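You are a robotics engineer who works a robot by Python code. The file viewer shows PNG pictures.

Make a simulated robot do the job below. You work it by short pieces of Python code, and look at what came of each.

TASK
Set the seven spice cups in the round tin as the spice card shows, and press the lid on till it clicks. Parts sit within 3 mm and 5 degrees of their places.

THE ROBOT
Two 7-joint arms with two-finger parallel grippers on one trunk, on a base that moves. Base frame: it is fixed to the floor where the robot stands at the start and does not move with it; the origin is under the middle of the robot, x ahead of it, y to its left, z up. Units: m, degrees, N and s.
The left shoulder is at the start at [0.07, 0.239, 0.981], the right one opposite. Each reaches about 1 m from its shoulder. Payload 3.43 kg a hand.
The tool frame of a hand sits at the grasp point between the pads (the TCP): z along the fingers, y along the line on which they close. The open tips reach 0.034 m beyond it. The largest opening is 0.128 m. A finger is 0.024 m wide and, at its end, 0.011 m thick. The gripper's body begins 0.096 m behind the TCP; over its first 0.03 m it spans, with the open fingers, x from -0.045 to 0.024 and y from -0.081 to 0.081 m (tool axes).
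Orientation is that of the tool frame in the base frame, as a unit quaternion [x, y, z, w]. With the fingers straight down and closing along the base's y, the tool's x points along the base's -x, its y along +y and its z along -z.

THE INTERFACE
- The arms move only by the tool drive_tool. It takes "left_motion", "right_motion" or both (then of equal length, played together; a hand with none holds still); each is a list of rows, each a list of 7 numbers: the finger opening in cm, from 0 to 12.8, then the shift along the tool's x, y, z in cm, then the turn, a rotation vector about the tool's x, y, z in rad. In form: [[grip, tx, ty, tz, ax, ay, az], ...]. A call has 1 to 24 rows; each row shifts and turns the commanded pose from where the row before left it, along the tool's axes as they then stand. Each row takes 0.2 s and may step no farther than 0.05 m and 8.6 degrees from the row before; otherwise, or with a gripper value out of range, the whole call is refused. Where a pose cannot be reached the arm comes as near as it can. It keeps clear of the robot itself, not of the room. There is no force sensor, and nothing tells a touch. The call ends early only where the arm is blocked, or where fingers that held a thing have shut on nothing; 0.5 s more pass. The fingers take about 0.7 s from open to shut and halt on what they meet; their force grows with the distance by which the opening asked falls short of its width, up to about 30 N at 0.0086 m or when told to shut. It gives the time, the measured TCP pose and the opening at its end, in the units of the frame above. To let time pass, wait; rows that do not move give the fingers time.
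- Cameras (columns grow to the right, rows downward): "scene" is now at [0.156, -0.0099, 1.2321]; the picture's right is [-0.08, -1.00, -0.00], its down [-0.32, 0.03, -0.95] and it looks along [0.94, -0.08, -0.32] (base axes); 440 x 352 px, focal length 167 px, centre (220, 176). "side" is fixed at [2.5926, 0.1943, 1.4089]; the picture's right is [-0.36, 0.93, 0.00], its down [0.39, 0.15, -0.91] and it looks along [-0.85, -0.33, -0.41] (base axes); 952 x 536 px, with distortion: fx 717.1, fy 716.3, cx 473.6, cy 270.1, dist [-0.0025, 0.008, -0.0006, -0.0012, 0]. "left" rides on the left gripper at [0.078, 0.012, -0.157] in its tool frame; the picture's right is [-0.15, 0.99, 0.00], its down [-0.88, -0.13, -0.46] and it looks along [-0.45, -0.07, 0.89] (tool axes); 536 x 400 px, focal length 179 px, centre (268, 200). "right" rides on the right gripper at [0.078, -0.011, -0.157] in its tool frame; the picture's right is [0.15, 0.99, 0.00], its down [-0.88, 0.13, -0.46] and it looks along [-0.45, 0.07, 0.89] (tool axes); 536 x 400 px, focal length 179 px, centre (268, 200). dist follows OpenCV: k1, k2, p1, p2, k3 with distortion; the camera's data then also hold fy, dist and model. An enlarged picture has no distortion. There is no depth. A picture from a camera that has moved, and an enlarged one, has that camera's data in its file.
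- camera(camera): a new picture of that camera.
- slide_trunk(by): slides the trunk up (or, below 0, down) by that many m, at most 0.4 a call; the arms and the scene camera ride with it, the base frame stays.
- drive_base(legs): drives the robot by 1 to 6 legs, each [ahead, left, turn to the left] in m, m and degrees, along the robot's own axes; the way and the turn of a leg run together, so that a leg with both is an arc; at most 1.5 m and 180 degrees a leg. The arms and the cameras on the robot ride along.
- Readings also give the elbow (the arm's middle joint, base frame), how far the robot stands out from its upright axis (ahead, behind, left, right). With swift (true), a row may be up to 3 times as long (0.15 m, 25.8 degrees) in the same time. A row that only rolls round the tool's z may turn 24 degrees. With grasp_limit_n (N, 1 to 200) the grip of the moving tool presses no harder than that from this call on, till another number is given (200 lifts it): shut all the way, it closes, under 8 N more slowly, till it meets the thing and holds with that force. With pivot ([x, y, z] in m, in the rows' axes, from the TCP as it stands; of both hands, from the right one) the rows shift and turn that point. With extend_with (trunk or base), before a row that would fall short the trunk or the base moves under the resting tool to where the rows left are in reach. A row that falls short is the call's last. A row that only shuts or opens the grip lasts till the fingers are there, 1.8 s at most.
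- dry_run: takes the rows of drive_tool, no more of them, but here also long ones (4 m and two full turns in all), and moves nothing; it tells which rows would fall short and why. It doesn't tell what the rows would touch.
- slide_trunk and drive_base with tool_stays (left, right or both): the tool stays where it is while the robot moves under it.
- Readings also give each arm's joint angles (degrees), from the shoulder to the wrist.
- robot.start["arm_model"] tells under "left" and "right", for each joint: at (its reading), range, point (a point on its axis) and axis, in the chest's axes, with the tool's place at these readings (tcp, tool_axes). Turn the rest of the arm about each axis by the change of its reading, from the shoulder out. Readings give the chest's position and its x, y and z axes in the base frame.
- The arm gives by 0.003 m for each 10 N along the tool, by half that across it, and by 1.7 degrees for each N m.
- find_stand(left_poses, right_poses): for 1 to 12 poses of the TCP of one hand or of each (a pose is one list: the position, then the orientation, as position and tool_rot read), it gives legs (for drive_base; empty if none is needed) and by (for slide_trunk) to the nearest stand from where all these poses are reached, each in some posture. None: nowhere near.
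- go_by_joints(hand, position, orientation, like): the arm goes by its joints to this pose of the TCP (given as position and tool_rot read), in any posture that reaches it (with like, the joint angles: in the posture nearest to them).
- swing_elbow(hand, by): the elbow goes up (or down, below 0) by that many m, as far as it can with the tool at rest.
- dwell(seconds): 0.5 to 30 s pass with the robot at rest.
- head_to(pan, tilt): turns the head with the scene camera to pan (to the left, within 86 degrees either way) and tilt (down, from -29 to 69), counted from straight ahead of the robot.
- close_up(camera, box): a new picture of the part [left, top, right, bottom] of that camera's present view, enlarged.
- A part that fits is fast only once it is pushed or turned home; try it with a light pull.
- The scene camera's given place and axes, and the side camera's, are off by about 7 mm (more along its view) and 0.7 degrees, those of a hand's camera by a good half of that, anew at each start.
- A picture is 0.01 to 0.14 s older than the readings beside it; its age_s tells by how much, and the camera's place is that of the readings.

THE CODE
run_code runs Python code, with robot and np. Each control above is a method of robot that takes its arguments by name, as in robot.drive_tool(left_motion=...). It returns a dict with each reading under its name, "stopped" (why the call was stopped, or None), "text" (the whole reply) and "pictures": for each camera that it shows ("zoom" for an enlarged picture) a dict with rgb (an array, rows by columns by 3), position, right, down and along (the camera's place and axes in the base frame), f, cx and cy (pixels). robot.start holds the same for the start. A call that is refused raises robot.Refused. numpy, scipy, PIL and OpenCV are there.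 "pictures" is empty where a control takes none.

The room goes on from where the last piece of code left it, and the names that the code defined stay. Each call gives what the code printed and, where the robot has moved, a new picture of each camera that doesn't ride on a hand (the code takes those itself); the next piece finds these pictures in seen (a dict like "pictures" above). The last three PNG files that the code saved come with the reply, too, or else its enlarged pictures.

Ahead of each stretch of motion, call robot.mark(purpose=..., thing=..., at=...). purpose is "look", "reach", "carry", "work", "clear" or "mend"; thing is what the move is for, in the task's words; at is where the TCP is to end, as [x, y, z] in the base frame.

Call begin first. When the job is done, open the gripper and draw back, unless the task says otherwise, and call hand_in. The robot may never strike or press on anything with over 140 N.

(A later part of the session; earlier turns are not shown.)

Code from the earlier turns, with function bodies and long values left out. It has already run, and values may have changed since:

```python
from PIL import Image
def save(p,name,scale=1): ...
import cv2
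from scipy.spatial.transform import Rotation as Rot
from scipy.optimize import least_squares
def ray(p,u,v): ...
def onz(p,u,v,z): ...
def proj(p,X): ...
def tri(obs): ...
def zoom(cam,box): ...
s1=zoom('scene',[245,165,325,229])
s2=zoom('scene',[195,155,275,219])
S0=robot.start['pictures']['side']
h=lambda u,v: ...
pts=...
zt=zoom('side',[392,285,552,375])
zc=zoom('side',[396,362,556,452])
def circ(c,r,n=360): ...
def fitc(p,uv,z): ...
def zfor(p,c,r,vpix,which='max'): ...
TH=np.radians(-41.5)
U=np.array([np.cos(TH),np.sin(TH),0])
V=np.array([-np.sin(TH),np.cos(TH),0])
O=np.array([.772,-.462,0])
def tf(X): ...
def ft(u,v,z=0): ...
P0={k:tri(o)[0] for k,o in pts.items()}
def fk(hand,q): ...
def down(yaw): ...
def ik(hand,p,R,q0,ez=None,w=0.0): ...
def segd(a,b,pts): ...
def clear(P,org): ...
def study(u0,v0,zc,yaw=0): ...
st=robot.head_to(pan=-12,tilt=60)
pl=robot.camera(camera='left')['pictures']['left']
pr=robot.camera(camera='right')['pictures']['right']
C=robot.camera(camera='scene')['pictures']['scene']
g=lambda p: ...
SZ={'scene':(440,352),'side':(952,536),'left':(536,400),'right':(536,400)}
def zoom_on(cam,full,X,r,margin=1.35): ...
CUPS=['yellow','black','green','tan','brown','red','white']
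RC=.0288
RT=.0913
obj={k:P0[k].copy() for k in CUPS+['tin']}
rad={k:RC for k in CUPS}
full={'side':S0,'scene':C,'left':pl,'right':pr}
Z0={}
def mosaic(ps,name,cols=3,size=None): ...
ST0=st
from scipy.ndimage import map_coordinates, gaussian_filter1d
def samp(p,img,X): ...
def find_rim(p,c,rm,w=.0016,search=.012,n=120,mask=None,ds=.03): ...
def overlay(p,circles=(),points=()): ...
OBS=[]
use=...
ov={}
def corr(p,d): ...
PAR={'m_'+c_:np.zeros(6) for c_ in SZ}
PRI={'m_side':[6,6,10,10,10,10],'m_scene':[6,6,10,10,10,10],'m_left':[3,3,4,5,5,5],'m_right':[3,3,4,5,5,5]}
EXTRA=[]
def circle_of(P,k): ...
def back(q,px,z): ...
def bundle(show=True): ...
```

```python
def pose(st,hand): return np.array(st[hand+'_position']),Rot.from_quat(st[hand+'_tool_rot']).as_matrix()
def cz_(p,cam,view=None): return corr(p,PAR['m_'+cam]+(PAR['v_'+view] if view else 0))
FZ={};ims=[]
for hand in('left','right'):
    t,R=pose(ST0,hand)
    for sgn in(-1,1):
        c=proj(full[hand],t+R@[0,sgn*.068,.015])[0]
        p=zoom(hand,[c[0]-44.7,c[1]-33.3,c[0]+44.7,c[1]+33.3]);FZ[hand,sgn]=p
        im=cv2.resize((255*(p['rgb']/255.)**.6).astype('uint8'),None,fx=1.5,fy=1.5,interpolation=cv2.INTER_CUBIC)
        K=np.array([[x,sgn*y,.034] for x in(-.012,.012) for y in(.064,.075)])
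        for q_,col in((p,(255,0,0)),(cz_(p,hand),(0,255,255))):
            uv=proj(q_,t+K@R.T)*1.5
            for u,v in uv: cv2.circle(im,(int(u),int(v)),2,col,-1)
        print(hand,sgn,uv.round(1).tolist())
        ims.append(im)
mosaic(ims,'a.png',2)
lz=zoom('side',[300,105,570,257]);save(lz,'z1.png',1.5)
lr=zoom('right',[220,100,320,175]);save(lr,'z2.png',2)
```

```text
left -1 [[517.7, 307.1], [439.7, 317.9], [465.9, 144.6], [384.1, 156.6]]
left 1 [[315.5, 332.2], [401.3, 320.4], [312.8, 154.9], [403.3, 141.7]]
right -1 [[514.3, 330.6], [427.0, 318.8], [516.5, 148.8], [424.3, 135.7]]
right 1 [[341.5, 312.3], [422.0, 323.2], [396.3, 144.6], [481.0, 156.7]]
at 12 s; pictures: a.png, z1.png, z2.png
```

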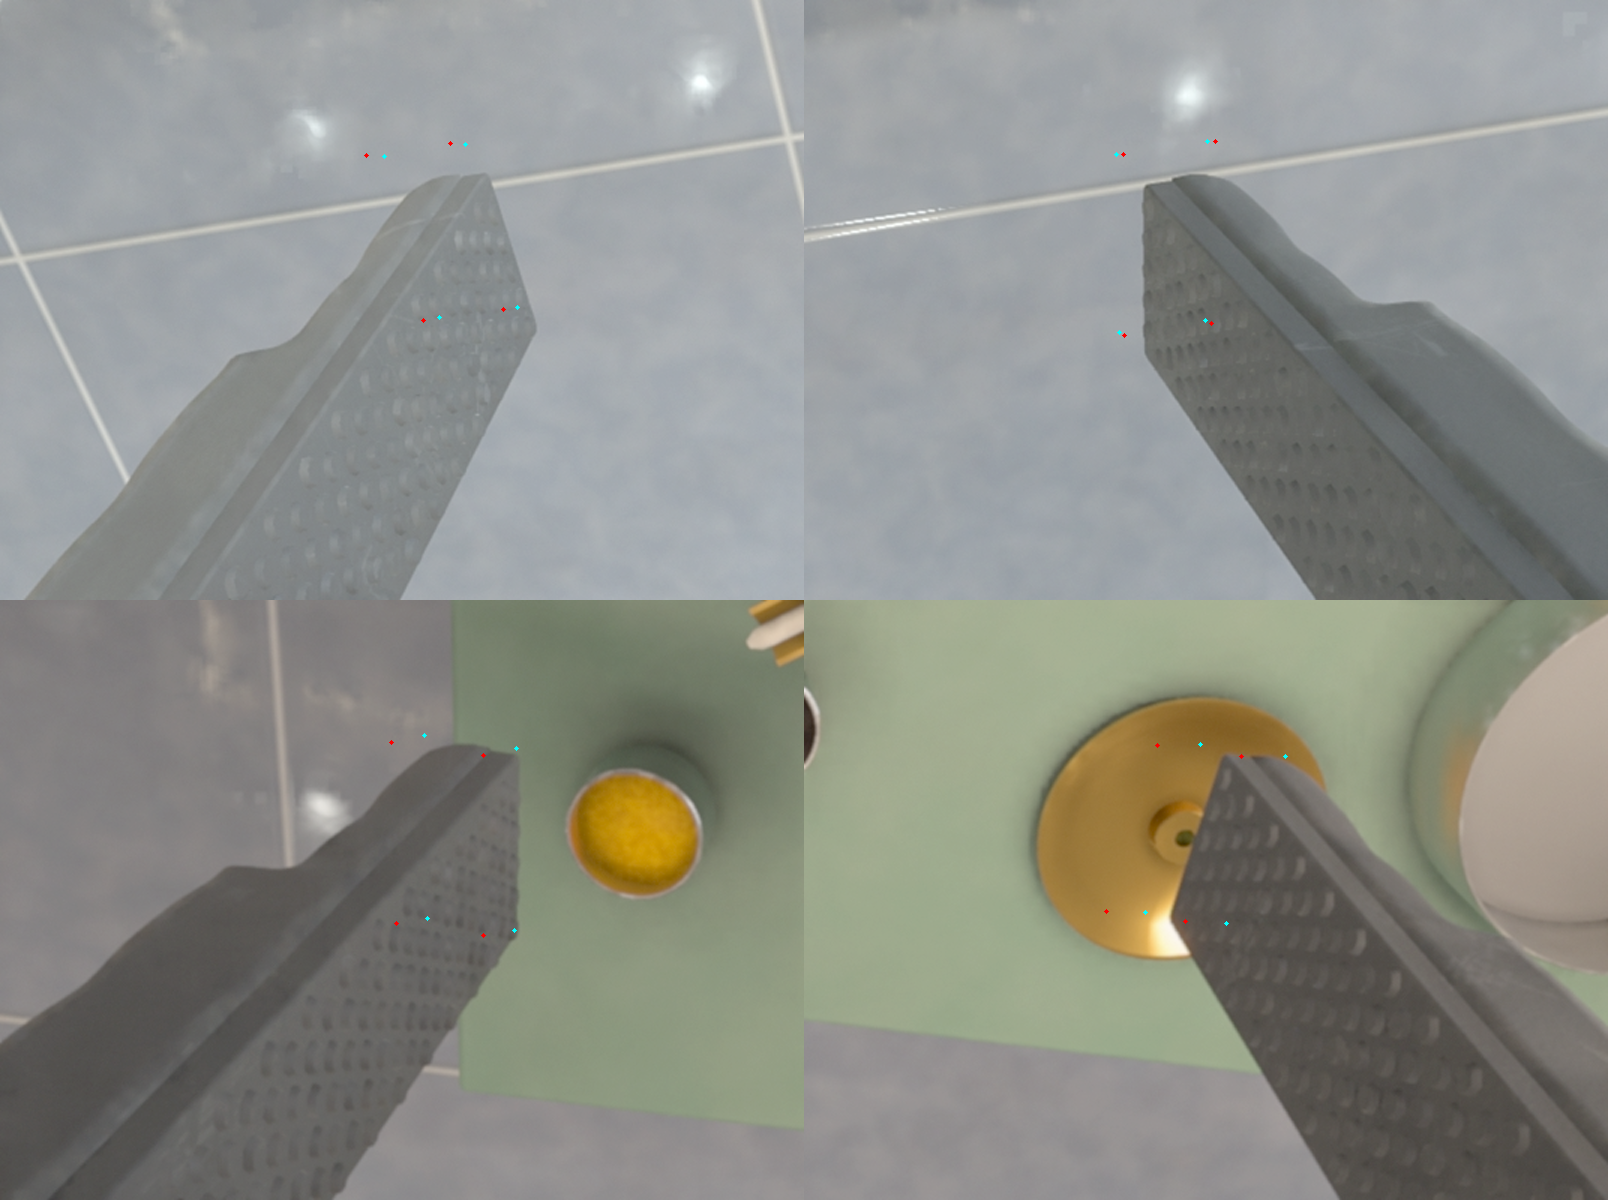

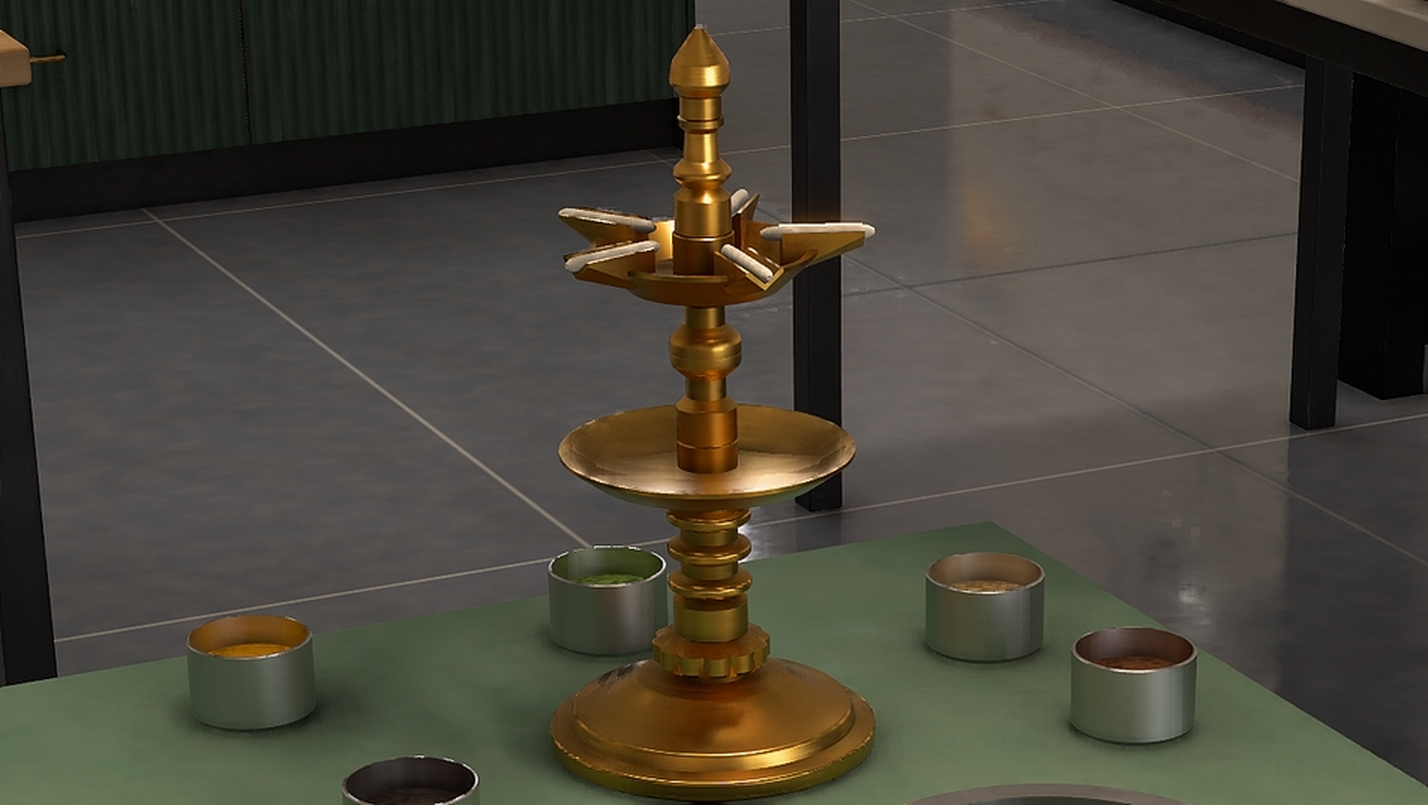

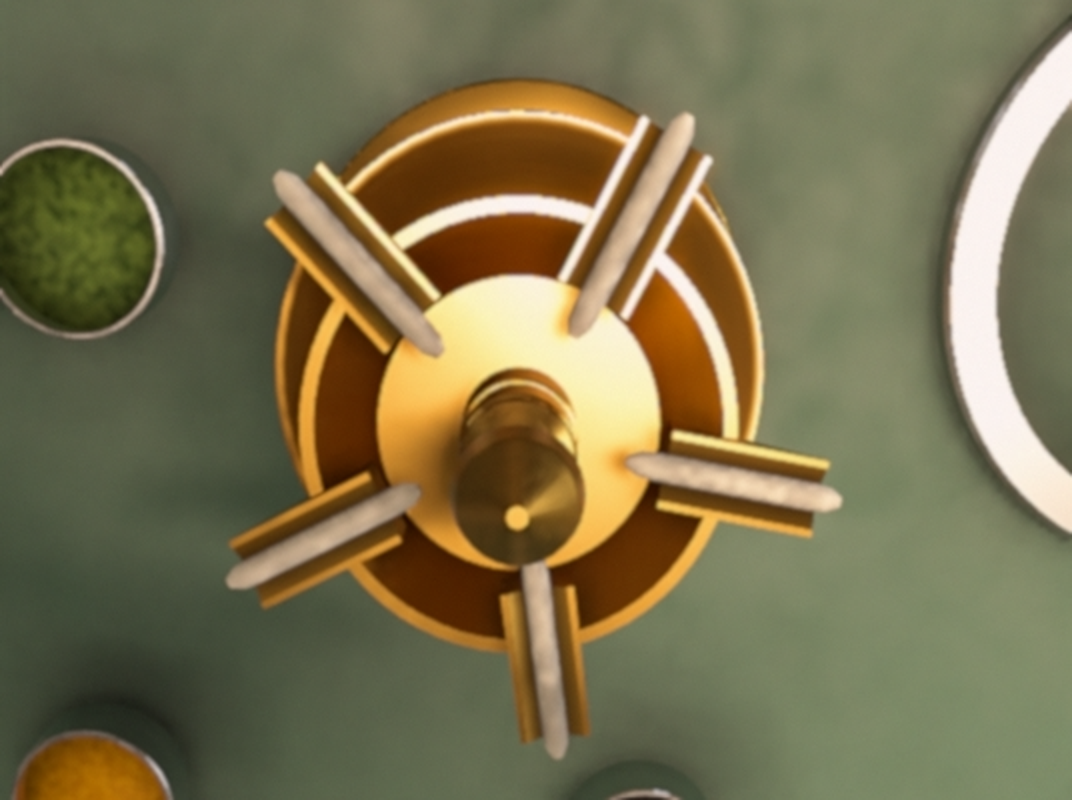

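```python
pads={('left',-1):[(488,174),(537,329)],('left',1):[(340,186),(341,352)],('right',-1):[(518,155),(517,336)],('right',1):[(419,155),(367,317)]}
PAR['pad']=np.zeros(3);PRI['pad']=[1,.4,.6]
for (hand,sgn),uv in pads.items():
    def f(P,hand=hand,sgn=sgn,uv=np.array(uv)/1.5,tR=pose(ST0,hand)):
        w,g_,z=(np.array([11.5,64,34])+P['pad'])*1e-3
        K=np.array([[w,sgn*g_,z],[-w,sgn*g_,z]])
        return (proj(corr(FZ[hand,sgn],P['m_'+hand]),tR[0]+K@tR[1].T)-uv).ravel()/1.5
    EXTRA.append((f,['m_'+hand,'pad']))
bundle()
a_=cz_(lz,'side');b_=cz_(lr,'right','right0')
top,e=tri([(a_,699/1.5,27/1.5),(b_,517/2,518/2)]);print('top',tf(top),e)
W_=[]
for s_,r_ in [((875,231),(686,114)),((744,191),(277,173)),((558,213),(227,583)),((565,266),(557,757)),((771,278),(842,500))]:
    X,e=tri([(a_,s_[0]/1.5,s_[1]/1.5),(b_,r_[0]/2,r_[1]/2)]);W_.append(X);print(tf(X).round(3),np.round(e,4))
print('dish z',zfor(a_,top,0,450/1.5),fitc(a_,np.array([(558,450),(857,450),(707,404),(707,497)])/1.5,zfor(a_,top,0,450/1.5)))
for k in CUPS+['tin']: print(k,tf(circle_of(PAR,k)[0]).round(4))
q_=cz_(zc,'side');c_,r_=circle_of(PAR,'white');print('cup bottom',zfor(q_,c_,.0287,512),'spice',zfor(q_,c_,.0271,304,'min'),'rim',zfor(q_,c_,.0287,396))
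q_=cz_(zt,'side');c_,r_=circle_of(PAR,'tin');print('tin bottom',zfor(q_,c_,r_+.0008,501),'floor',zfor(q_,c_,r_-.0008,196,'min'))
q_=cz_(pr,'right','right0');print('table corner',tri([(q_,413/2,46/2),(a_,990/1.5,521/1.5)]))
E=[tf(onz(q_,u/2,v/2,.74)) for u,v in[(413,46),(1072,160),(419,408),(1020,479)]];print(np.round(E,4))
```

```text
cost 123.6
m_scene [ 2.57 11.71 10.64  4.57  3.23  4.83] +- [1.7 2.1 1.6 2.1 2.  1.7]
m_side [-4.21  3.01 11.97  3.11 -1.13 -5.21] +- [2.4 1.9 3.5 0.7 1.4 0.8]
m_left [-2.26 -3.66 -3.69 -4.05 -6.26  3.84] +- [0.4 0.7 1.3 3.  1.9 1.5]
m_right [-4.92 -1.15  5.63 -1.31 -5.6  -4.23] +- [0.4 0.6 1.2 2.5 1.8 1.5]
yellow [1156.48 -697.01] +- [1.  1.4]
black [1283.22 -544.83] +- [0.9 1.2]
green [1007.21 -584.77] +- [1.  1.2]
tan [ 947.24 -409.83] +- [1.1 1.2]
brown [1019.31 -309.79] +- [1.  1.2]
red [1676.09 -158.18] +- [1.4 1.3]
white [1775.13 -122.39] +- [1.6 1.4]
tin [1518.09 -226.88] +- [1.1 1.2]
cup [775.52  27.84] +- [1.8 0.1]
tinzr [789.36  91.23] +- [1.8 0.2]
pad [-0.02  0.17 -0.22] +- [0.1 0.4 0.6]
top [0.26656639 0.20769247 1.06532742] [0.0003047855412550924, 0.0003047855412550965]
[0.196 0.234 0.975] [0.0001 0.0001]
[0.22  0.149 0.976] [0.0004 0.0004]
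[0.308 0.144 0.975] [0.0005 0.0005]
[0.339 0.227 0.975] [0.0004 0.0004]
[0.27  0.283 0.975] [0.0003 0.0003]
dish z 0.8774984253507739 (array([ 1.10773043, -0.48384421,  0.06680131]), np.float64(0.0002080565006715579))
yellow [0.4437 0.0788 0.7755]
black [0.4378 0.2767 0.7755]
green [0.2575 0.0639 0.7755]
tan [0.0967 0.1552 0.7755]
brown [0.0844 0.2779 0.7755]
red [0.4758 0.8266 0.7755]
white [0.5263 0.919  0.7755]
tin [0.403  0.6705 0.7894]
cup bottom 0.7403334374390217 spice 0.7613299923064318 rim 0.774681343255172
tin bottom 0.7391174897058217 floor 0.741237804320825
table corner (array([ 0.76941411, -0.47196537,  0.73717692]), [0.0003430401339144002, 0.0003430401339145542])
[[ 5.1000e-03 -8.2000e-03  7.4000e-01]
 [-1.2000e-03  1.0304e+00  7.4000e-01]
 [ 5.9870e-01 -5.4000e-03  7.4000e-01]
 [ 5.9150e-01  1.4262e+00  7.4000e-01]]
at 12 s; pictures: none, as the robot has not moved
```

```python
LA=np.array([.2666,.2077])
lamp=np.r_[np.concatenate([circ([*LA,z],.016,8) for z in np.arange(.76,1.07,.01)]),circ([*LA,.8775],.067,36),circ([*LA,.75],.076,36),circ([*LA,.965],.052,24),
   np.concatenate([[np.r_[LA,.975]+(tf(w)-np.r_[LA,.975])*s+[0,0,dz] for s in np.linspace(.3,1.03,8) for dz in(-.008,.004)] for w in W_])]
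card=np.array([[.068+s*.165,v,.74+s*.268] for s in np.linspace(0,1,20) for v in np.linspace(.79,1.095,24)])
BOX=[((-.045,-.07,-.15),(.03,.07,-.096)),((0.02,-.036,-.19),(.102,.036,-.132)),((-.045,-.045,-.2),(.045,.045,-.15)),((-.06,-.06,-.29),(.06,.06,-.19)),((-.029,-.029,-.096),(.029,.029,.06))]
def hand_clear(p,R):
    out=[]
    for o in(lamp,card):
        X=(O+np.outer(o[:,0],U)+np.outer(o[:,1],V)+np.outer(o[:,2],[0,0,1])-p)@R
        out.append(min(np.linalg.norm(np.maximum(np.maximum(np.array(lo)-X,X-np.array(hi)),0),axis=1).min() for lo,hi in BOX))
    return out
def Ry(yaw): return down(yaw+np.degrees(TH))
def yaw_of(R): return (np.degrees(np.arctan2(-R[1,0],-R[0,0])-TH)+180)%360-180
from scipy.interpolate import BSpline
CMD={hd:[np.array(ST0[hd+'_position']),pose(ST0,hd)[1],12.8] for hd in('left','right')}
def plan(hand,ctrl,R1=None,grip=None,vmax=.045,acc=.012,vend=None,rspan=(0,1),gspan=(0,.6)):
    p0,R0,g0=CMD[hand];R1=R0 if R1 is None else R1;grip=g0 if grip is None else grip
    Pc=np.array([p0,*ctrl]);k=min(2,len(Pc)-1)
    kn=np.r_[[0]*k,np.linspace(0,1,len(Pc)-k+1),[1]*k];X=BSpline(kn,Pc,k)(np.linspace(0,1,600))
    s=np.r_[0,np.cumsum(np.linalg.norm(np.diff(X,axis=0),axis=1))];L=s[-1]
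    rv=Rot.from_matrix(R0.T@R1).as_rotvec()
    for n in range(1,80):
        i=np.arange(n);v=np.minimum(np.minimum(acc*(i+.7),(vend or acc)*(n-i-.3)),vmax)
        fr=np.cumsum(v)/v.sum();rf=np.clip((fr-rspan[0])/(rspan[1]-rspan[0]),0,1)
        if v.sum()>=L and np.degrees(np.linalg.norm(rv))*np.diff(np.r_[0,rf]).max()<8.3: break
    gf=np.clip((fr-gspan[0])/(gspan[1]-gspan[0]),0,1)
    return [(np.array([np.interp(f*L,s,X[:,j]) for j in range(3)]),R0@Rot.from_rotvec(rv*r_).as_matrix(),g0+(grip-g0)*g_) for f,r_,g_ in zip(fr,rf,gf)]
def rows_of(hand,path):
    p,R,_=CMD[hand];rows=[]
    for p1,R1,g_ in path:
        rows.append([float(g_),*map(float,R.T@(p1-p)*100),*map(float,Rot.from_matrix(R.T@R1).as_rotvec())]);p,R=p1,R1
    return rows
def chest(st): return np.array(st['chest position']),np.array(st['chest axes']).T
def check(hand,path,verbose=True):
    cp,cR=chest(st);q=np.array(st[hand+'_joint angles']);out=[]
    for p,R,g_ in path:
        q,e,P=ik(hand,cR.T@(p-cp),cR.T@R,q);P=np.array([tf(cp+cR@x) for x in P])
        hc=hand_clear(p,R);ac=clear(P,0);out.append([*hc,*ac])
        if verbose: print(tf(p).round(3),round(yaw_of(R)),round(g_,1),'hand',np.round(hc,3),'arm',np.array(ac),'elb',P[3].round(2),q.round(0),round(e,3))
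    print(len(path),'rows; least clearance hand lamp/card, arm lamp/card',np.min(out,0).round(3))
    print(robot.dry_run(**{hand+'_motion':rows_of(hand,path)[:24]})['text'])
LOG=[]
def run(hand,path,**kw):
    global st
    for i in range(0,len(path),24):
        seg=path[i:i+24];st=robot.drive_tool(**{hand+'_motion':rows_of(hand,seg)},**kw);CMD[hand]=list(seg[-1])
        p,R=pose(st,hand);dp=p-CMD[hand][0];dr=np.degrees(Rot.from_matrix(R@CMD[hand][1].T).as_rotvec())
        LOG.append((hand,CMD[hand][0].copy(),dp,dr))
        extra=[l for l in st['text'].split('\n') if l.split(':')[0] not in ST0]
        print('t',st['time_s'],hand,'at',tf(p).round(4),'off mm',(dp*1e3).round(1),'deg',dr.round(2),'w',st[hand+'_gripper_width'],'elbow',tf(st[hand+'_elbow']).round(3),'q',st[hand+'_joint angles'],'chest z',st['chest position'][2],'stopped',st['stopped'],extra)
        if st['stopped'] or np.linalg.norm(dp)>.008: return False
    return True
def at(k,z): return np.r_[PAR[k][:2]*1e-3,z]
path=plan('right',[at('yellow',1.17),at('yellow',.835)],Ry(-25),1.6);check('right',path)
```

```text
[0.278 0.21  1.269] -1 12.5 hand [0.139 0.586] arm [0.315 0.573] elb [ 0.08 -0.02  1.36] [  99.   65.  -68.  115.  -72.  115. -125.] 0.0
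[0.292 0.199 1.26 ] -2 11.8 hand [0.13  0.593] arm [0.313 0.573] elb [ 0.08 -0.02  1.35] [  98.   66.  -69.  113.  -75.  114. -127.] 0.0
[0.313 0.183 1.243] -3 10.6 hand [0.113 0.605] arm [0.309 0.573] elb [ 0.08 -0.02  1.34] [  96.   66.  -70.  110.  -78.  113. -131.] 0.0
[0.34  0.161 1.216] -5 9.1 hand [0.092 0.62 ] arm [0.298 0.573] elb [ 0.08 -0.02  1.33] [  93.   66.  -72.  105.  -83.  110. -135.] 0.0
[0.364 0.142 1.184] -7 7.5 hand [0.084 0.635] arm [0.28  0.573] elb [ 0.08 -0.02  1.32] [  90.   65.  -73.  100.  -87.  107. -138.] 0.0
[0.385 0.126 1.148] -10 5.9 hand [0.093 0.649] arm [0.259 0.573] elb [ 0.09 -0.01  1.31] [  87.   65.  -75.   96.  -90.  103. -140.] 0.0
[0.402 0.112 1.109] -12 4.3 hand [0.097 0.653] arm [0.237 0.573] elb [ 0.09 -0.01  1.3 ] [  84.   64.  -76.   92.  -92.   99. -141.] 0.0
[0.415 0.101 1.069] -14 2.7 hand [0.089 0.656] arm [0.213 0.573] elb [ 0.1  -0.01  1.28] [  81.   63.  -78.   88.  -94.   94. -142.] 0.0
[0.426 0.093 1.026] -16 1.6 hand [0.096 0.658] arm [0.189 0.573] elb [ 0.1  -0.    1.27] [  78.   62.  -79.   85.  -96.   90. -142.] 0.0
[0.434 0.087 0.983] -18 1.6 hand [0.094 0.657] arm [0.165 0.573] elb [0.11 0.   1.25] [  74.   60.  -80.   81.  -97.   85. -142.] 0.0
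[0.439 0.082 0.939] -20 1.6 hand [0.09  0.653] arm [0.142 0.573] elb [0.11 0.01 1.23] [  71.   59.  -81.   77.  -98.   81. -142.] 0.0
[0.442 0.08  0.895] -22 1.6 hand [0.066 0.651] arm [0.122 0.573] elb [0.12 0.02 1.21] [  67.   57.  -81.   73.  -99.   77. -142.] 0.0
[0.443 0.079 0.863] -24 1.6 hand [0.049 0.651] arm [0.108 0.573] elb [0.12 0.03 1.2 ] [  65.   55.  -82.   70.  -99.   74. -142.] 0.0
[0.444 0.079 0.843] -25 1.6 hand [0.046 0.65 ] arm [0.099 0.573] elb [0.13 0.03 1.19] [  63.   54.  -82.   68. -100.   72. -142.] 0.0
[0.444 0.079 0.835] -25 1.6 hand [0.046 0.649] arm [0.096 0.573] elb [0.13 0.04 1.19] [  63.   53.  -82.   67. -100.   71. -142.] 0.0
15 rows; least clearance hand lamp/card, arm lamp/card [0.046 0.586 0.096 0.573]
every row is in reach
at 12 s; pictures: scene, side
```

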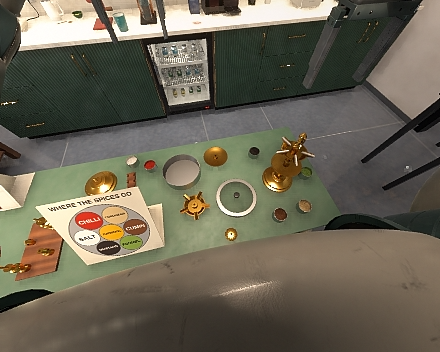

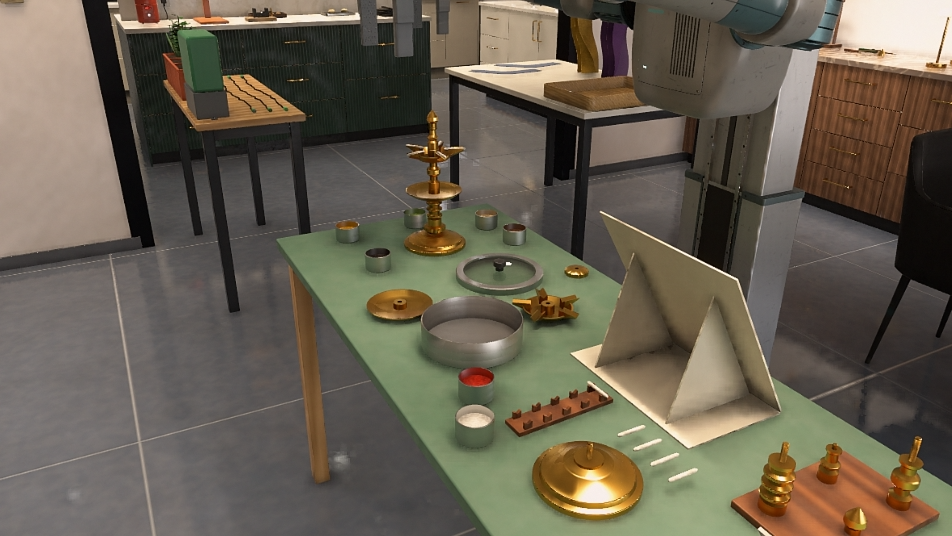

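```python
robot.mark(purpose='reach',thing='turmeric cup',at=at('yellow',.799).tolist())
path=plan('right',[at('yellow',1.17),at('yellow',.96)],Ry(-25),1.6)
run('right',path)
pr=robot.camera(camera='right')['pictures']['right'];save(pr,'r.png',2)
```

```text
t 16.4 right at [0.4401 0.0798 0.9604] off mm [-2.   3.1  0.4] deg [ 0.07 -0.32 -0.09] w 0.0153 elbow [0.113 0.005 1.267] q [79.1, 59.9, -90.3, 78.8, -93.5, 79.0, -136.2] chest z 1.3103 stopped None ["right joints allow a turn about the tool's z of: [310.0, -30.0]"]
at 16 s; pictures: scene, side, r.png
```

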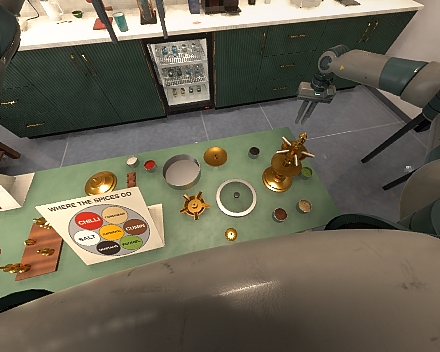

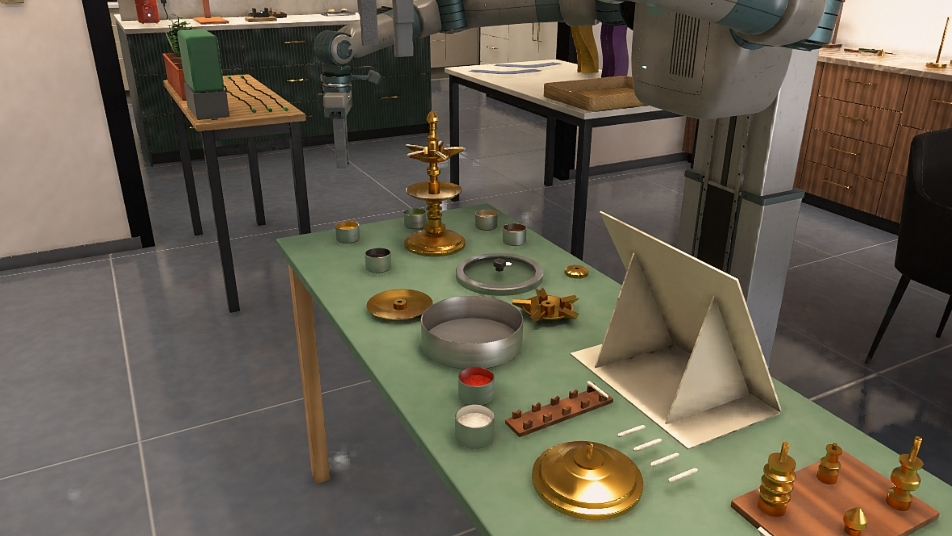

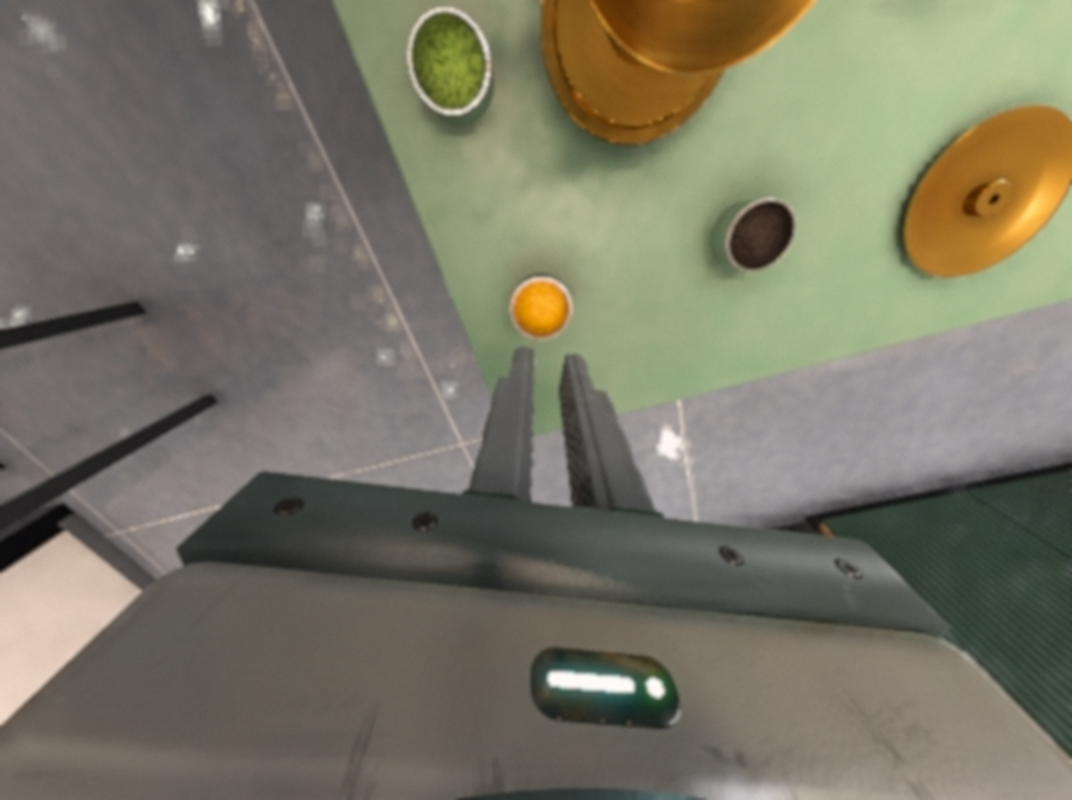

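```python
NV=[0]
def occl(hand,q,held=False):
    t,R=pose(st,hand);w=st[hand+'_gripper_width']/2;o=(q['position']-t)@R
    def m(X):
        X=(X-t)@R;ok=np.ones(len(X),bool)
        for z in list(np.linspace(-.096,.034,14)):
            Y=o+(X-o)*((z-o[2])/(X[:,2]-o[2]))[:,None];th_=.011 if z>-.005 else .016
            ok&=~((X[:,2]>z)&(np.abs(Y[:,0])<.015)&(np.abs(Y[:,1])>w-.002)&(np.abs(Y[:,1])<w+th_+.002))
            if z<-.095: ok&=~((Y[:,0]<.026)&(np.abs(Y[:,1])<.07))
        if held:
            for z in(.023,.035,.048,.06):
                Y=o+(X-o)*((z-o[2])/(X[:,2]-o[2]))[:,None];ok&=~((X[:,2]>z-.004)&(np.hypot(Y[:,0],Y[:,1])<.0305))
        return ok
    return m
def observe(cam,names,held=False,search=.005,add=True):
    NV[0]+=1;view=f"{cam}_{st['time_s']}";fp=robot.camera(camera=cam)['pictures'][cam];ims=[];res={}
    if cam=='side':view='side0'
    for k in names:
        c_,r_=circle_of(PAR,k);p=zoom_on(cam,cz_(fp,cam),c_,r_,1.15);q=cz_(p,cam)
        a,px,e=find_rim(q,c_,r_,search=search,mask=occl(cam,q,held) if cam in CMD else None,ds=.012)
        print(cam,k,'seen-model mm',((a-[*c_[:2],r_])*1e3).round(2),len(px),round(e,2));res[k]=a
        if add and len(px)>35:OBS.append((cam,view,k,p,px))
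        ims.append(overlay(p,points=[px]))
    return res,ims,fp
res,ims,fp=observe('right',['yellow','green','black']);mosaic(ims,'a.png')
bundle(['m_right','yellow','cup','tin','tinzr','v_right_16.4'])
CMD['right'][0],CMD['right'][1]=pose(st,'right')
path=plan('right',[at('yellow',.83)],Ry(-25));run('right',path)
res,ims,fp=observe('right',['yellow']);mosaic(ims+[fp],'b.png',2)
save(zoom('side',[290,150,450,240+15]),'c.png')
```

```text
right yellow seen-model mm [-0.14  1.09 -0.01] 111 0.07
right green seen-model mm [-0.13  1.92 -0.01] 120 0.07
right black seen-model mm [-0.31  1.58 -0.05] 119 0.08
cost 131.1
m_right [-5.08 -1.    6.   -0.44 -4.81 -4.08] +- [0.4 0.5 1.2 2.1 1.6 1.3]
yellow [1156.32 -695.92] +- [0.6 0.8]
tin [1517.48 -226.28] +- [0.9 0.9]
cup [776.07  27.79] +- [1.4 0.1]
tinzr [789.9   91.12] +- [1.4 0.2]
v_right_16.4 [-0.2   0.22  0.05 -0.39  0.1  -0.23] +- [0.4 0.5 0.5 1.2 1.1 1.1]
t 18.4 right at [0.4432 0.0778 0.8325] off mm [-0.8 -1.5  2.5] deg [-0.03  0.16 -0.09] w 0.0153 elbow [0.132 0.035 1.209] q [67.8, 53.8, -91.3, 67.8, -95.5, 67.2, -140.2] chest z 1.311 stopped None ["right joints allow a turn about the tool's z of: [310.0, -30.0]"]
right yellow seen-model mm [0.55 3.76 0.05] 39 0.14
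at 19 s; pictures: scene, side, a.png, b.png, c.png
```

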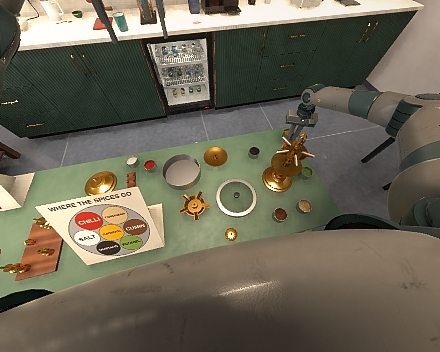

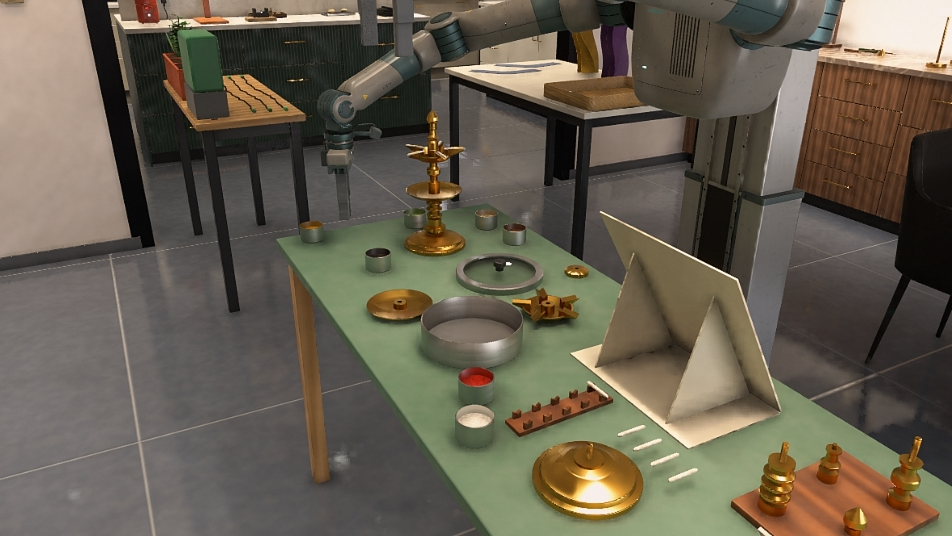

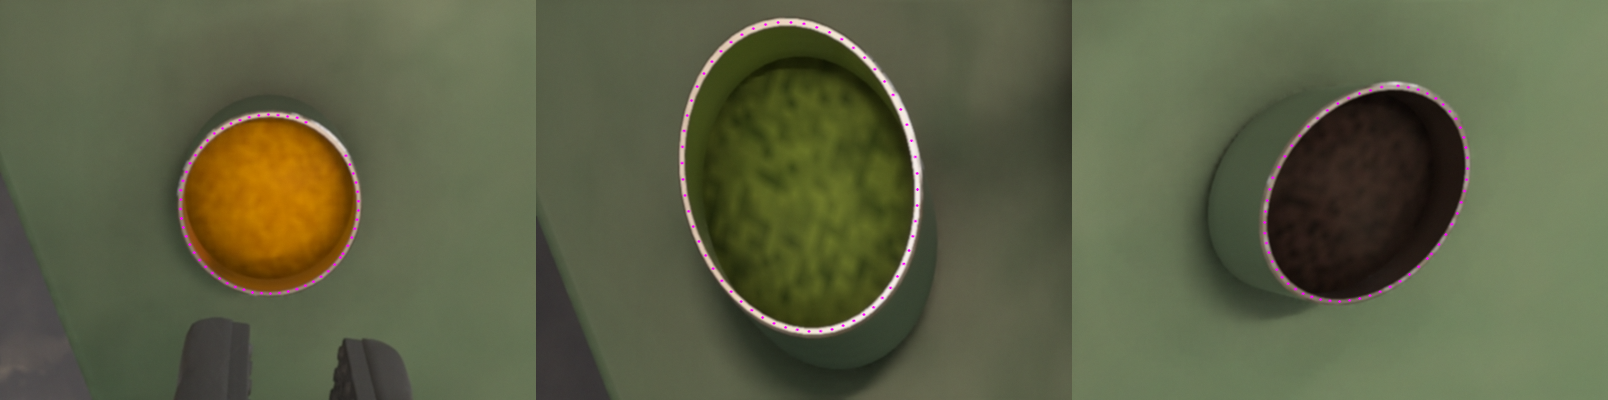

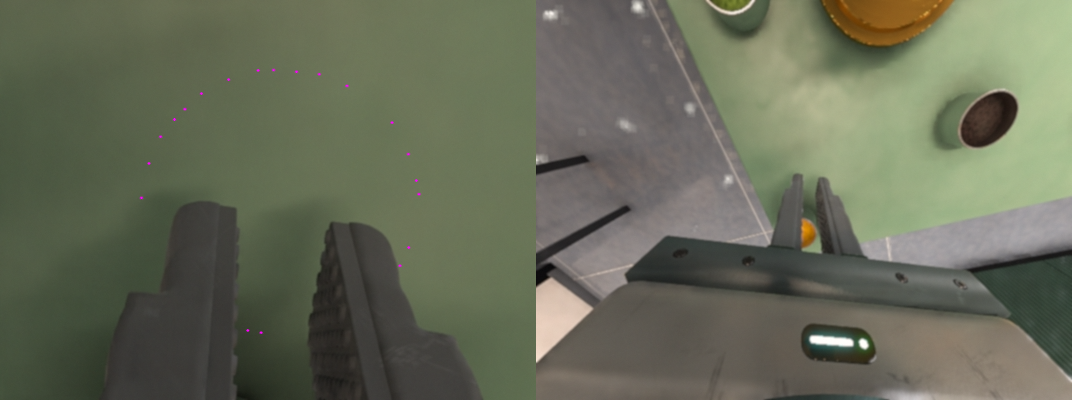

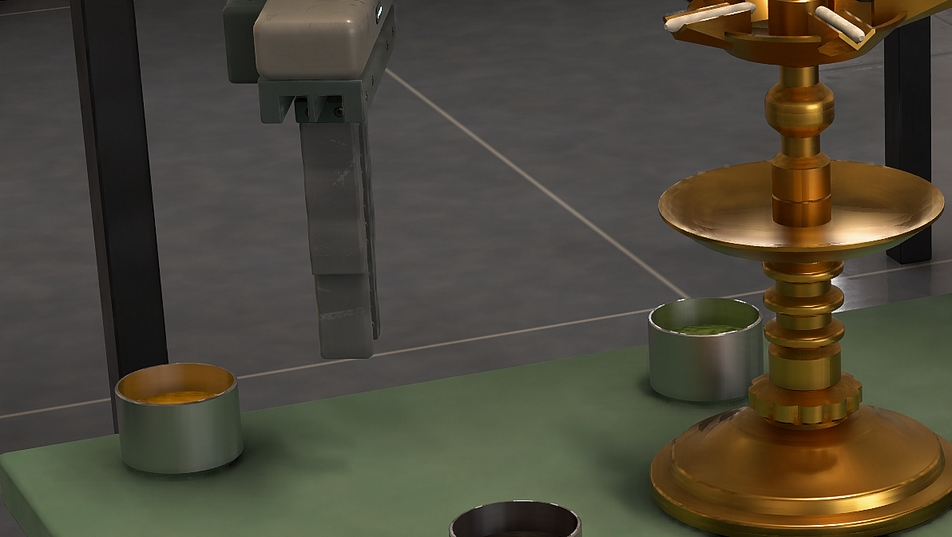

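```python
OBS.pop()
sq=cz_(S0,'side');c_=onz(sq,312.5,225.5,.776);print(tf(c_))
PAR['yellow2']=c_[:2]*1e3
res,ims,fp=observe('side',['yellow2'],search=.012,add=False);PAR['yellow2']=res['yellow2'][:2]*1e3
res,ims2,fp=observe('side',['yellow2'],search=.003)
res,ims3,fp=observe('side',['black','green','tan','brown','red','white','tin'],add=False)
print(tf(at('yellow2',.776)))
res,ims4,fp=observe('scene',['yellow2'],add=False)
res,ims5,fp=observe('right',['green','black'])
mosaic([ims2[0],ims4[0],zoom('right',[223,195,313,262])],'a.png',2)
```

```text
[0.51948465 0.04363845 0.776     ]
side yellow2 seen-model mm [-1.84 -5.03 -0.55] 64 0.17
side yellow2 seen-model mm [-0.21 -0.27 -0.67] 60 0.14
side black seen-model mm [ 0.46 -0.08  0.09] 92 0.13
side green seen-model mm [-0.17  0.23  0.08] 84 0.13
side tan seen-model mm [0.26 0.17 0.55] 70 0.15
side brown seen-model mm [0.52 0.24 0.4 ] 80 0.15
side red seen-model mm [0.18 0.15 0.21] 90 0.1
side white seen-model mm [0.02 0.05 0.31] 108 0.09
side tin seen-model mm [ 0.01  0.17 -0.2 ] 110 0.11
[0.52143887 0.0386502  0.776     ]
scene yellow2 seen-model mm [ 0.6  -2.42 -0.43] 53 0.13
right green seen-model mm [ 0.35  0.1  -0.07] 24 0.06
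right black seen-model mm [0.77 0.47 0.24] 120 0.07
at 19 s; pictures: a.png
```

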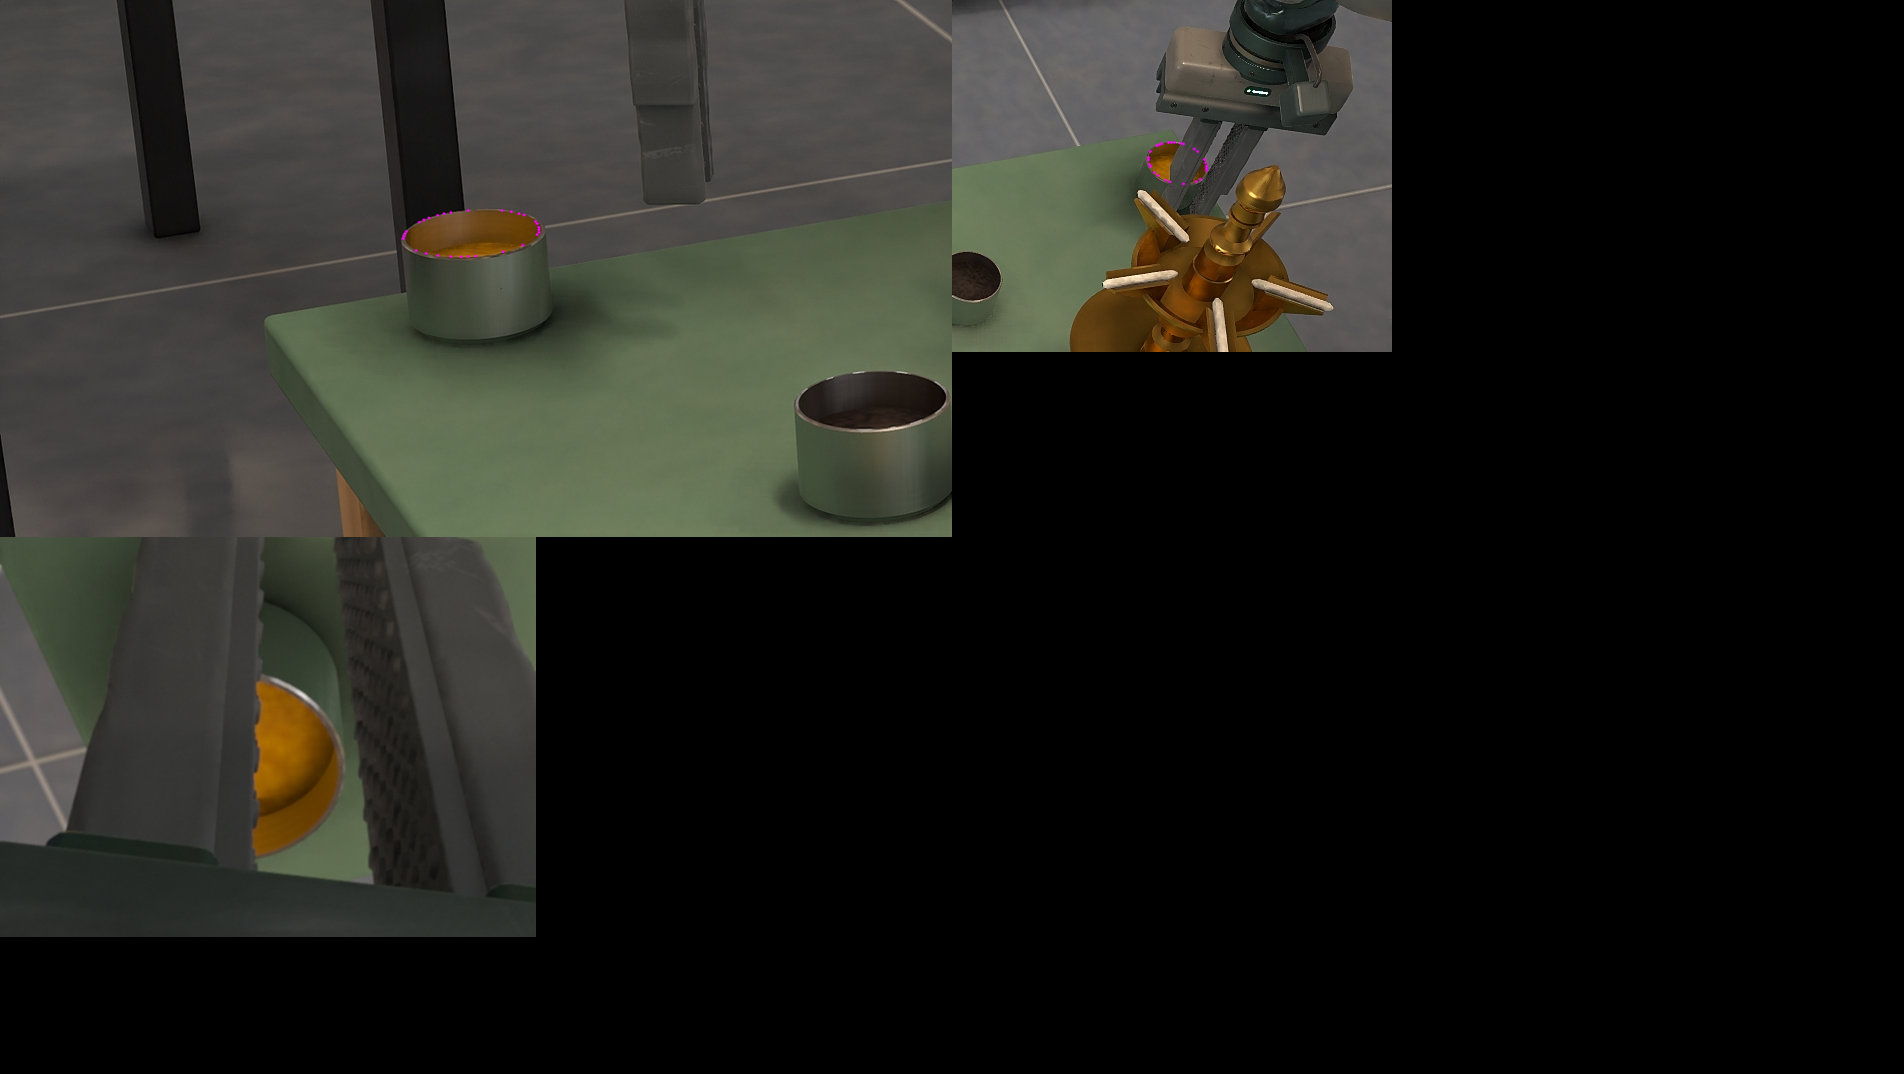

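```python
OBS[:]=[o for o in OBS if o[2]!='yellow2']
PAR['yellow2']=PAR['yellow2']+[0,-1]
path=plan('right',[at('yellow2',.83),at('yellow2',.83),at('yellow2',.797)],Ry(-25));check('right',path)
dr=robot.dry_run(right_motion=rows_of('right',path))
if 'every row is in reach' in dr['text']:
    robot.mark(purpose='reach',thing='turmeric cup',at=at('yellow2',.799).tolist())
    run('right',plan('right',[at('yellow2',.825)],Ry(-25)))
    res,ims,fp=observe('right',['yellow2','black']);mosaic(ims+[fp],'b.png',3)
    save(zoom('side',[240,165,400,255]),'c.png')
```

```text
[0.448 0.077 0.83 ] -25 1.6 hand [0.052 0.652] arm [0.1   0.574] elb [0.14 0.04 1.2 ] [  67.   52.  -91.   65.  -95.   67. -142.] 0.0
[0.462 0.07  0.83 ] -25 1.6 hand [0.067 0.662] arm [0.101 0.574] elb [0.15 0.05 1.2 ] [  68.   50.  -91.   60.  -94.   67. -145.] 0.0
[0.483 0.059 0.83 ] -25 1.6 hand [0.09  0.678] arm [0.099 0.573] elb [0.17 0.07 1.19] [  68.   47.  -90.   51.  -92.   68. -151.] 0.0
[0.512 0.043 0.83 ] -25 1.6 hand [0.123 0.7  ] arm [0.081 0.565] elb [0.2  0.11 1.18] [  68.   40.  -88.   35.  -90.   70. -161.] 0.0
[0.522 0.038 0.818] -25 1.6 hand [0.135 0.709] arm [0.051 0.549] elb [0.23 0.15 1.17] [  68.   33.  -87.   20.  -88.   70. -170.] 0.0
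[0.522 0.038 0.803] -25 1.6 hand [0.135 0.709] arm [0.037 0.542] elb [0.23 0.16 1.16] [  66.   31.  -83.   16.  -90.   69. -172.] 0.002
[0.522 0.038 0.797] -25 1.6 hand [0.135 0.709] arm [0.033 0.541] elb [0.23 0.16 1.16] [  66.   31.  -83.   16.  -90.   68. -172.] 0.004
7 rows; least clearance hand lamp/card, arm lamp/card [0.052 0.652 0.033 0.541]
right hand would fall short: row 7 (row 7: joint 7 at its end (1 is at the shoulder); short by 0.007 m and 0.0 degrees; the last pose is in reach with the trunk moved by -0.05 m; with extend_with the robot looks for a place from which the rows are in reach)
at 19 s; pictures: scene, side
```

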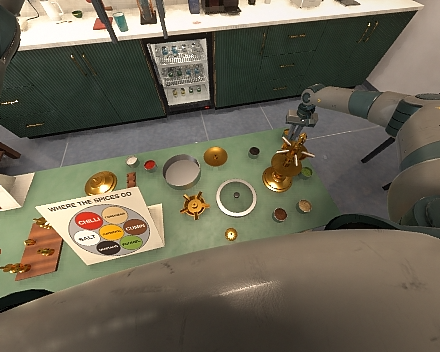

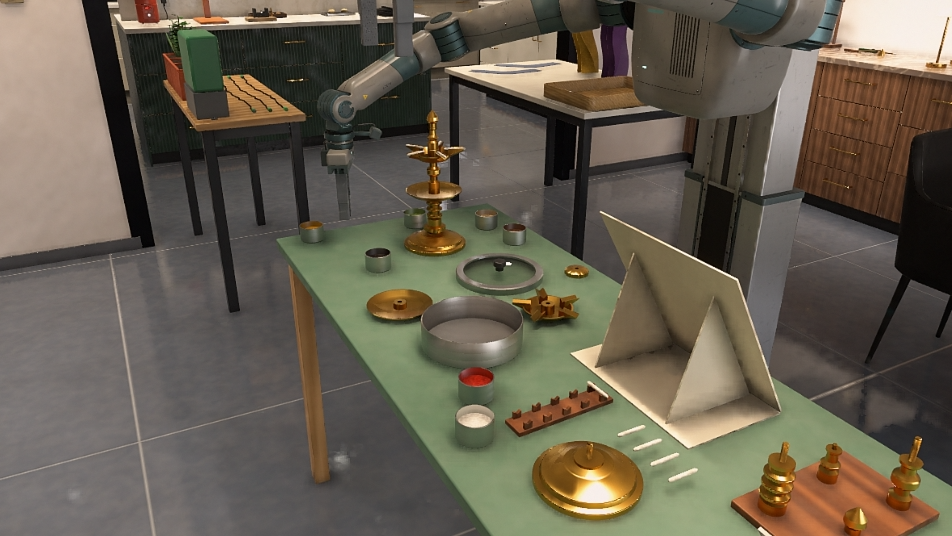

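```python
robot.mark(purpose='reach',thing='turmeric cup',at=at('yellow2',.799).tolist())
OLDV={o[1] for o in OBS if o[0]!='side' and o[1]!='sceneS'}
st=robot.drive_base(legs=[[0.05,-0.015,0]]);print(st['text'])
print(tf([*st['robot x, y, heading'][:2],0]),tf(st['right_position']),tf(st['left_position']))
for hd in CMD: CMD[hd][0],CMD[hd][1]=pose(st,hd)
res,ims,fp=observe('right',['yellow2','black'],add=False);mosaic(ims+[fp],'b.png',3)
res,ims,fp=observe('scene',['tin','brown','white'],add=False)
res,ims,fp=observe('left',['tin','red','black'],add=False)
path=plan('right',[at('yellow2',.83),at('yellow2',.83),at('yellow2',.797)],Ry(-35));check('right',path)
```

```text
time_s: 20.5
left_position: [1.6526, -0.3645, 1.3007]
left_tool_rot: [0.358, 0.934, 0.001, 0.0]
left_gripper_width: 0.128
left_joint angles: [100.1, 8.4, -66.9, 53.2, 83.1, -115.5, 45.3]
left_elbow: [1.601, -0.0552, 1.4006]
right_position: [1.1855, -0.743, 0.8319]
right_tool_rot: [0.549, 0.836, -0.002, -0.001]
right_gripper_width: 0.0153
right_joint angles: [67.8, 53.7, -91.3, 67.6, -95.5, 67.1, -140.3]
right_elbow: [0.9196, -0.5699, 1.2034]
trunk travel left (down, up): [-0.791, 0.149]
robot x, y, heading: [1.0551, 0.0701, -42.3]
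stands out: [0.792, 0.299, 0.358, 0.637]
chest position: [1.0586, 0.0647, 1.3108]
chest axes: [[0.7426, -0.6698, -0.0045], [0.6698, 0.7426, 0.0014], [0.0024, -0.0041, 1.0]]
head pan, tilt: [-12.1, 59.9]
[-0.14055076  0.58610707  0.        ] [0.49588942 0.06353683 0.8319    ] [0.59492495 0.6565264  1.3007    ]
right yellow2 seen-model mm [-0.57  0.72  0.1 ] 41 0.11
right black seen-model mm [-1.61 -0.5  -0.02] 118 0.08
scene tin seen-model mm [-0.67  0.15 -0.05] 80 0.14
scene brown seen-model mm [-0.22  0.27  0.02] 109 0.14
scene white seen-model mm [-0.83  0.04  0.48] 82 0.14
left tin seen-model mm [ 0.19 -1.06  0.07] 120 0.09
left red seen-model mm [ 0.01 -1.15  0.  ] 120 0.06
left black seen-model mm [ 0.04 -2.15 -0.01] 117 0.09
[0.501 0.059 0.832] -26 1.6 hand [0.106 0.681] arm [0.128 0.558] elb [0.19 0.02 1.2 ] [  68.   52.  -91.   64.  -95.   67. -141.] 0.0
[0.512 0.048 0.831] -28 1.6 hand [0.121 0.693] arm [0.129 0.558] elb [0.2  0.03 1.2 ] [  68.   51.  -91.   59.  -93.   68. -143.] 0.0
[0.522 0.038 0.819] -32 1.6 hand [0.134 0.703] arm [0.122 0.558] elb [0.21 0.05 1.19] [  67.   48.  -90.   53.  -92.   67. -144.] 0.0
[0.522 0.038 0.804] -34 1.6 hand [0.133 0.702] arm [0.113 0.558] elb [0.21 0.05 1.18] [  65.   47.  -90.   50.  -92.   66. -143.] 0.0
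[0.522 0.038 0.797] -35 1.6 hand [0.132 0.702] arm [0.109 0.558] elb [0.22 0.06 1.18] [  65.   46.  -90.   49.  -92.   65. -142.] 0.0
5 rows; least clearance hand lamp/card, arm lamp/card [0.106 0.681 0.109 0.558]
every row is in reach
at 21 s; pictures: scene, side, b.png
```

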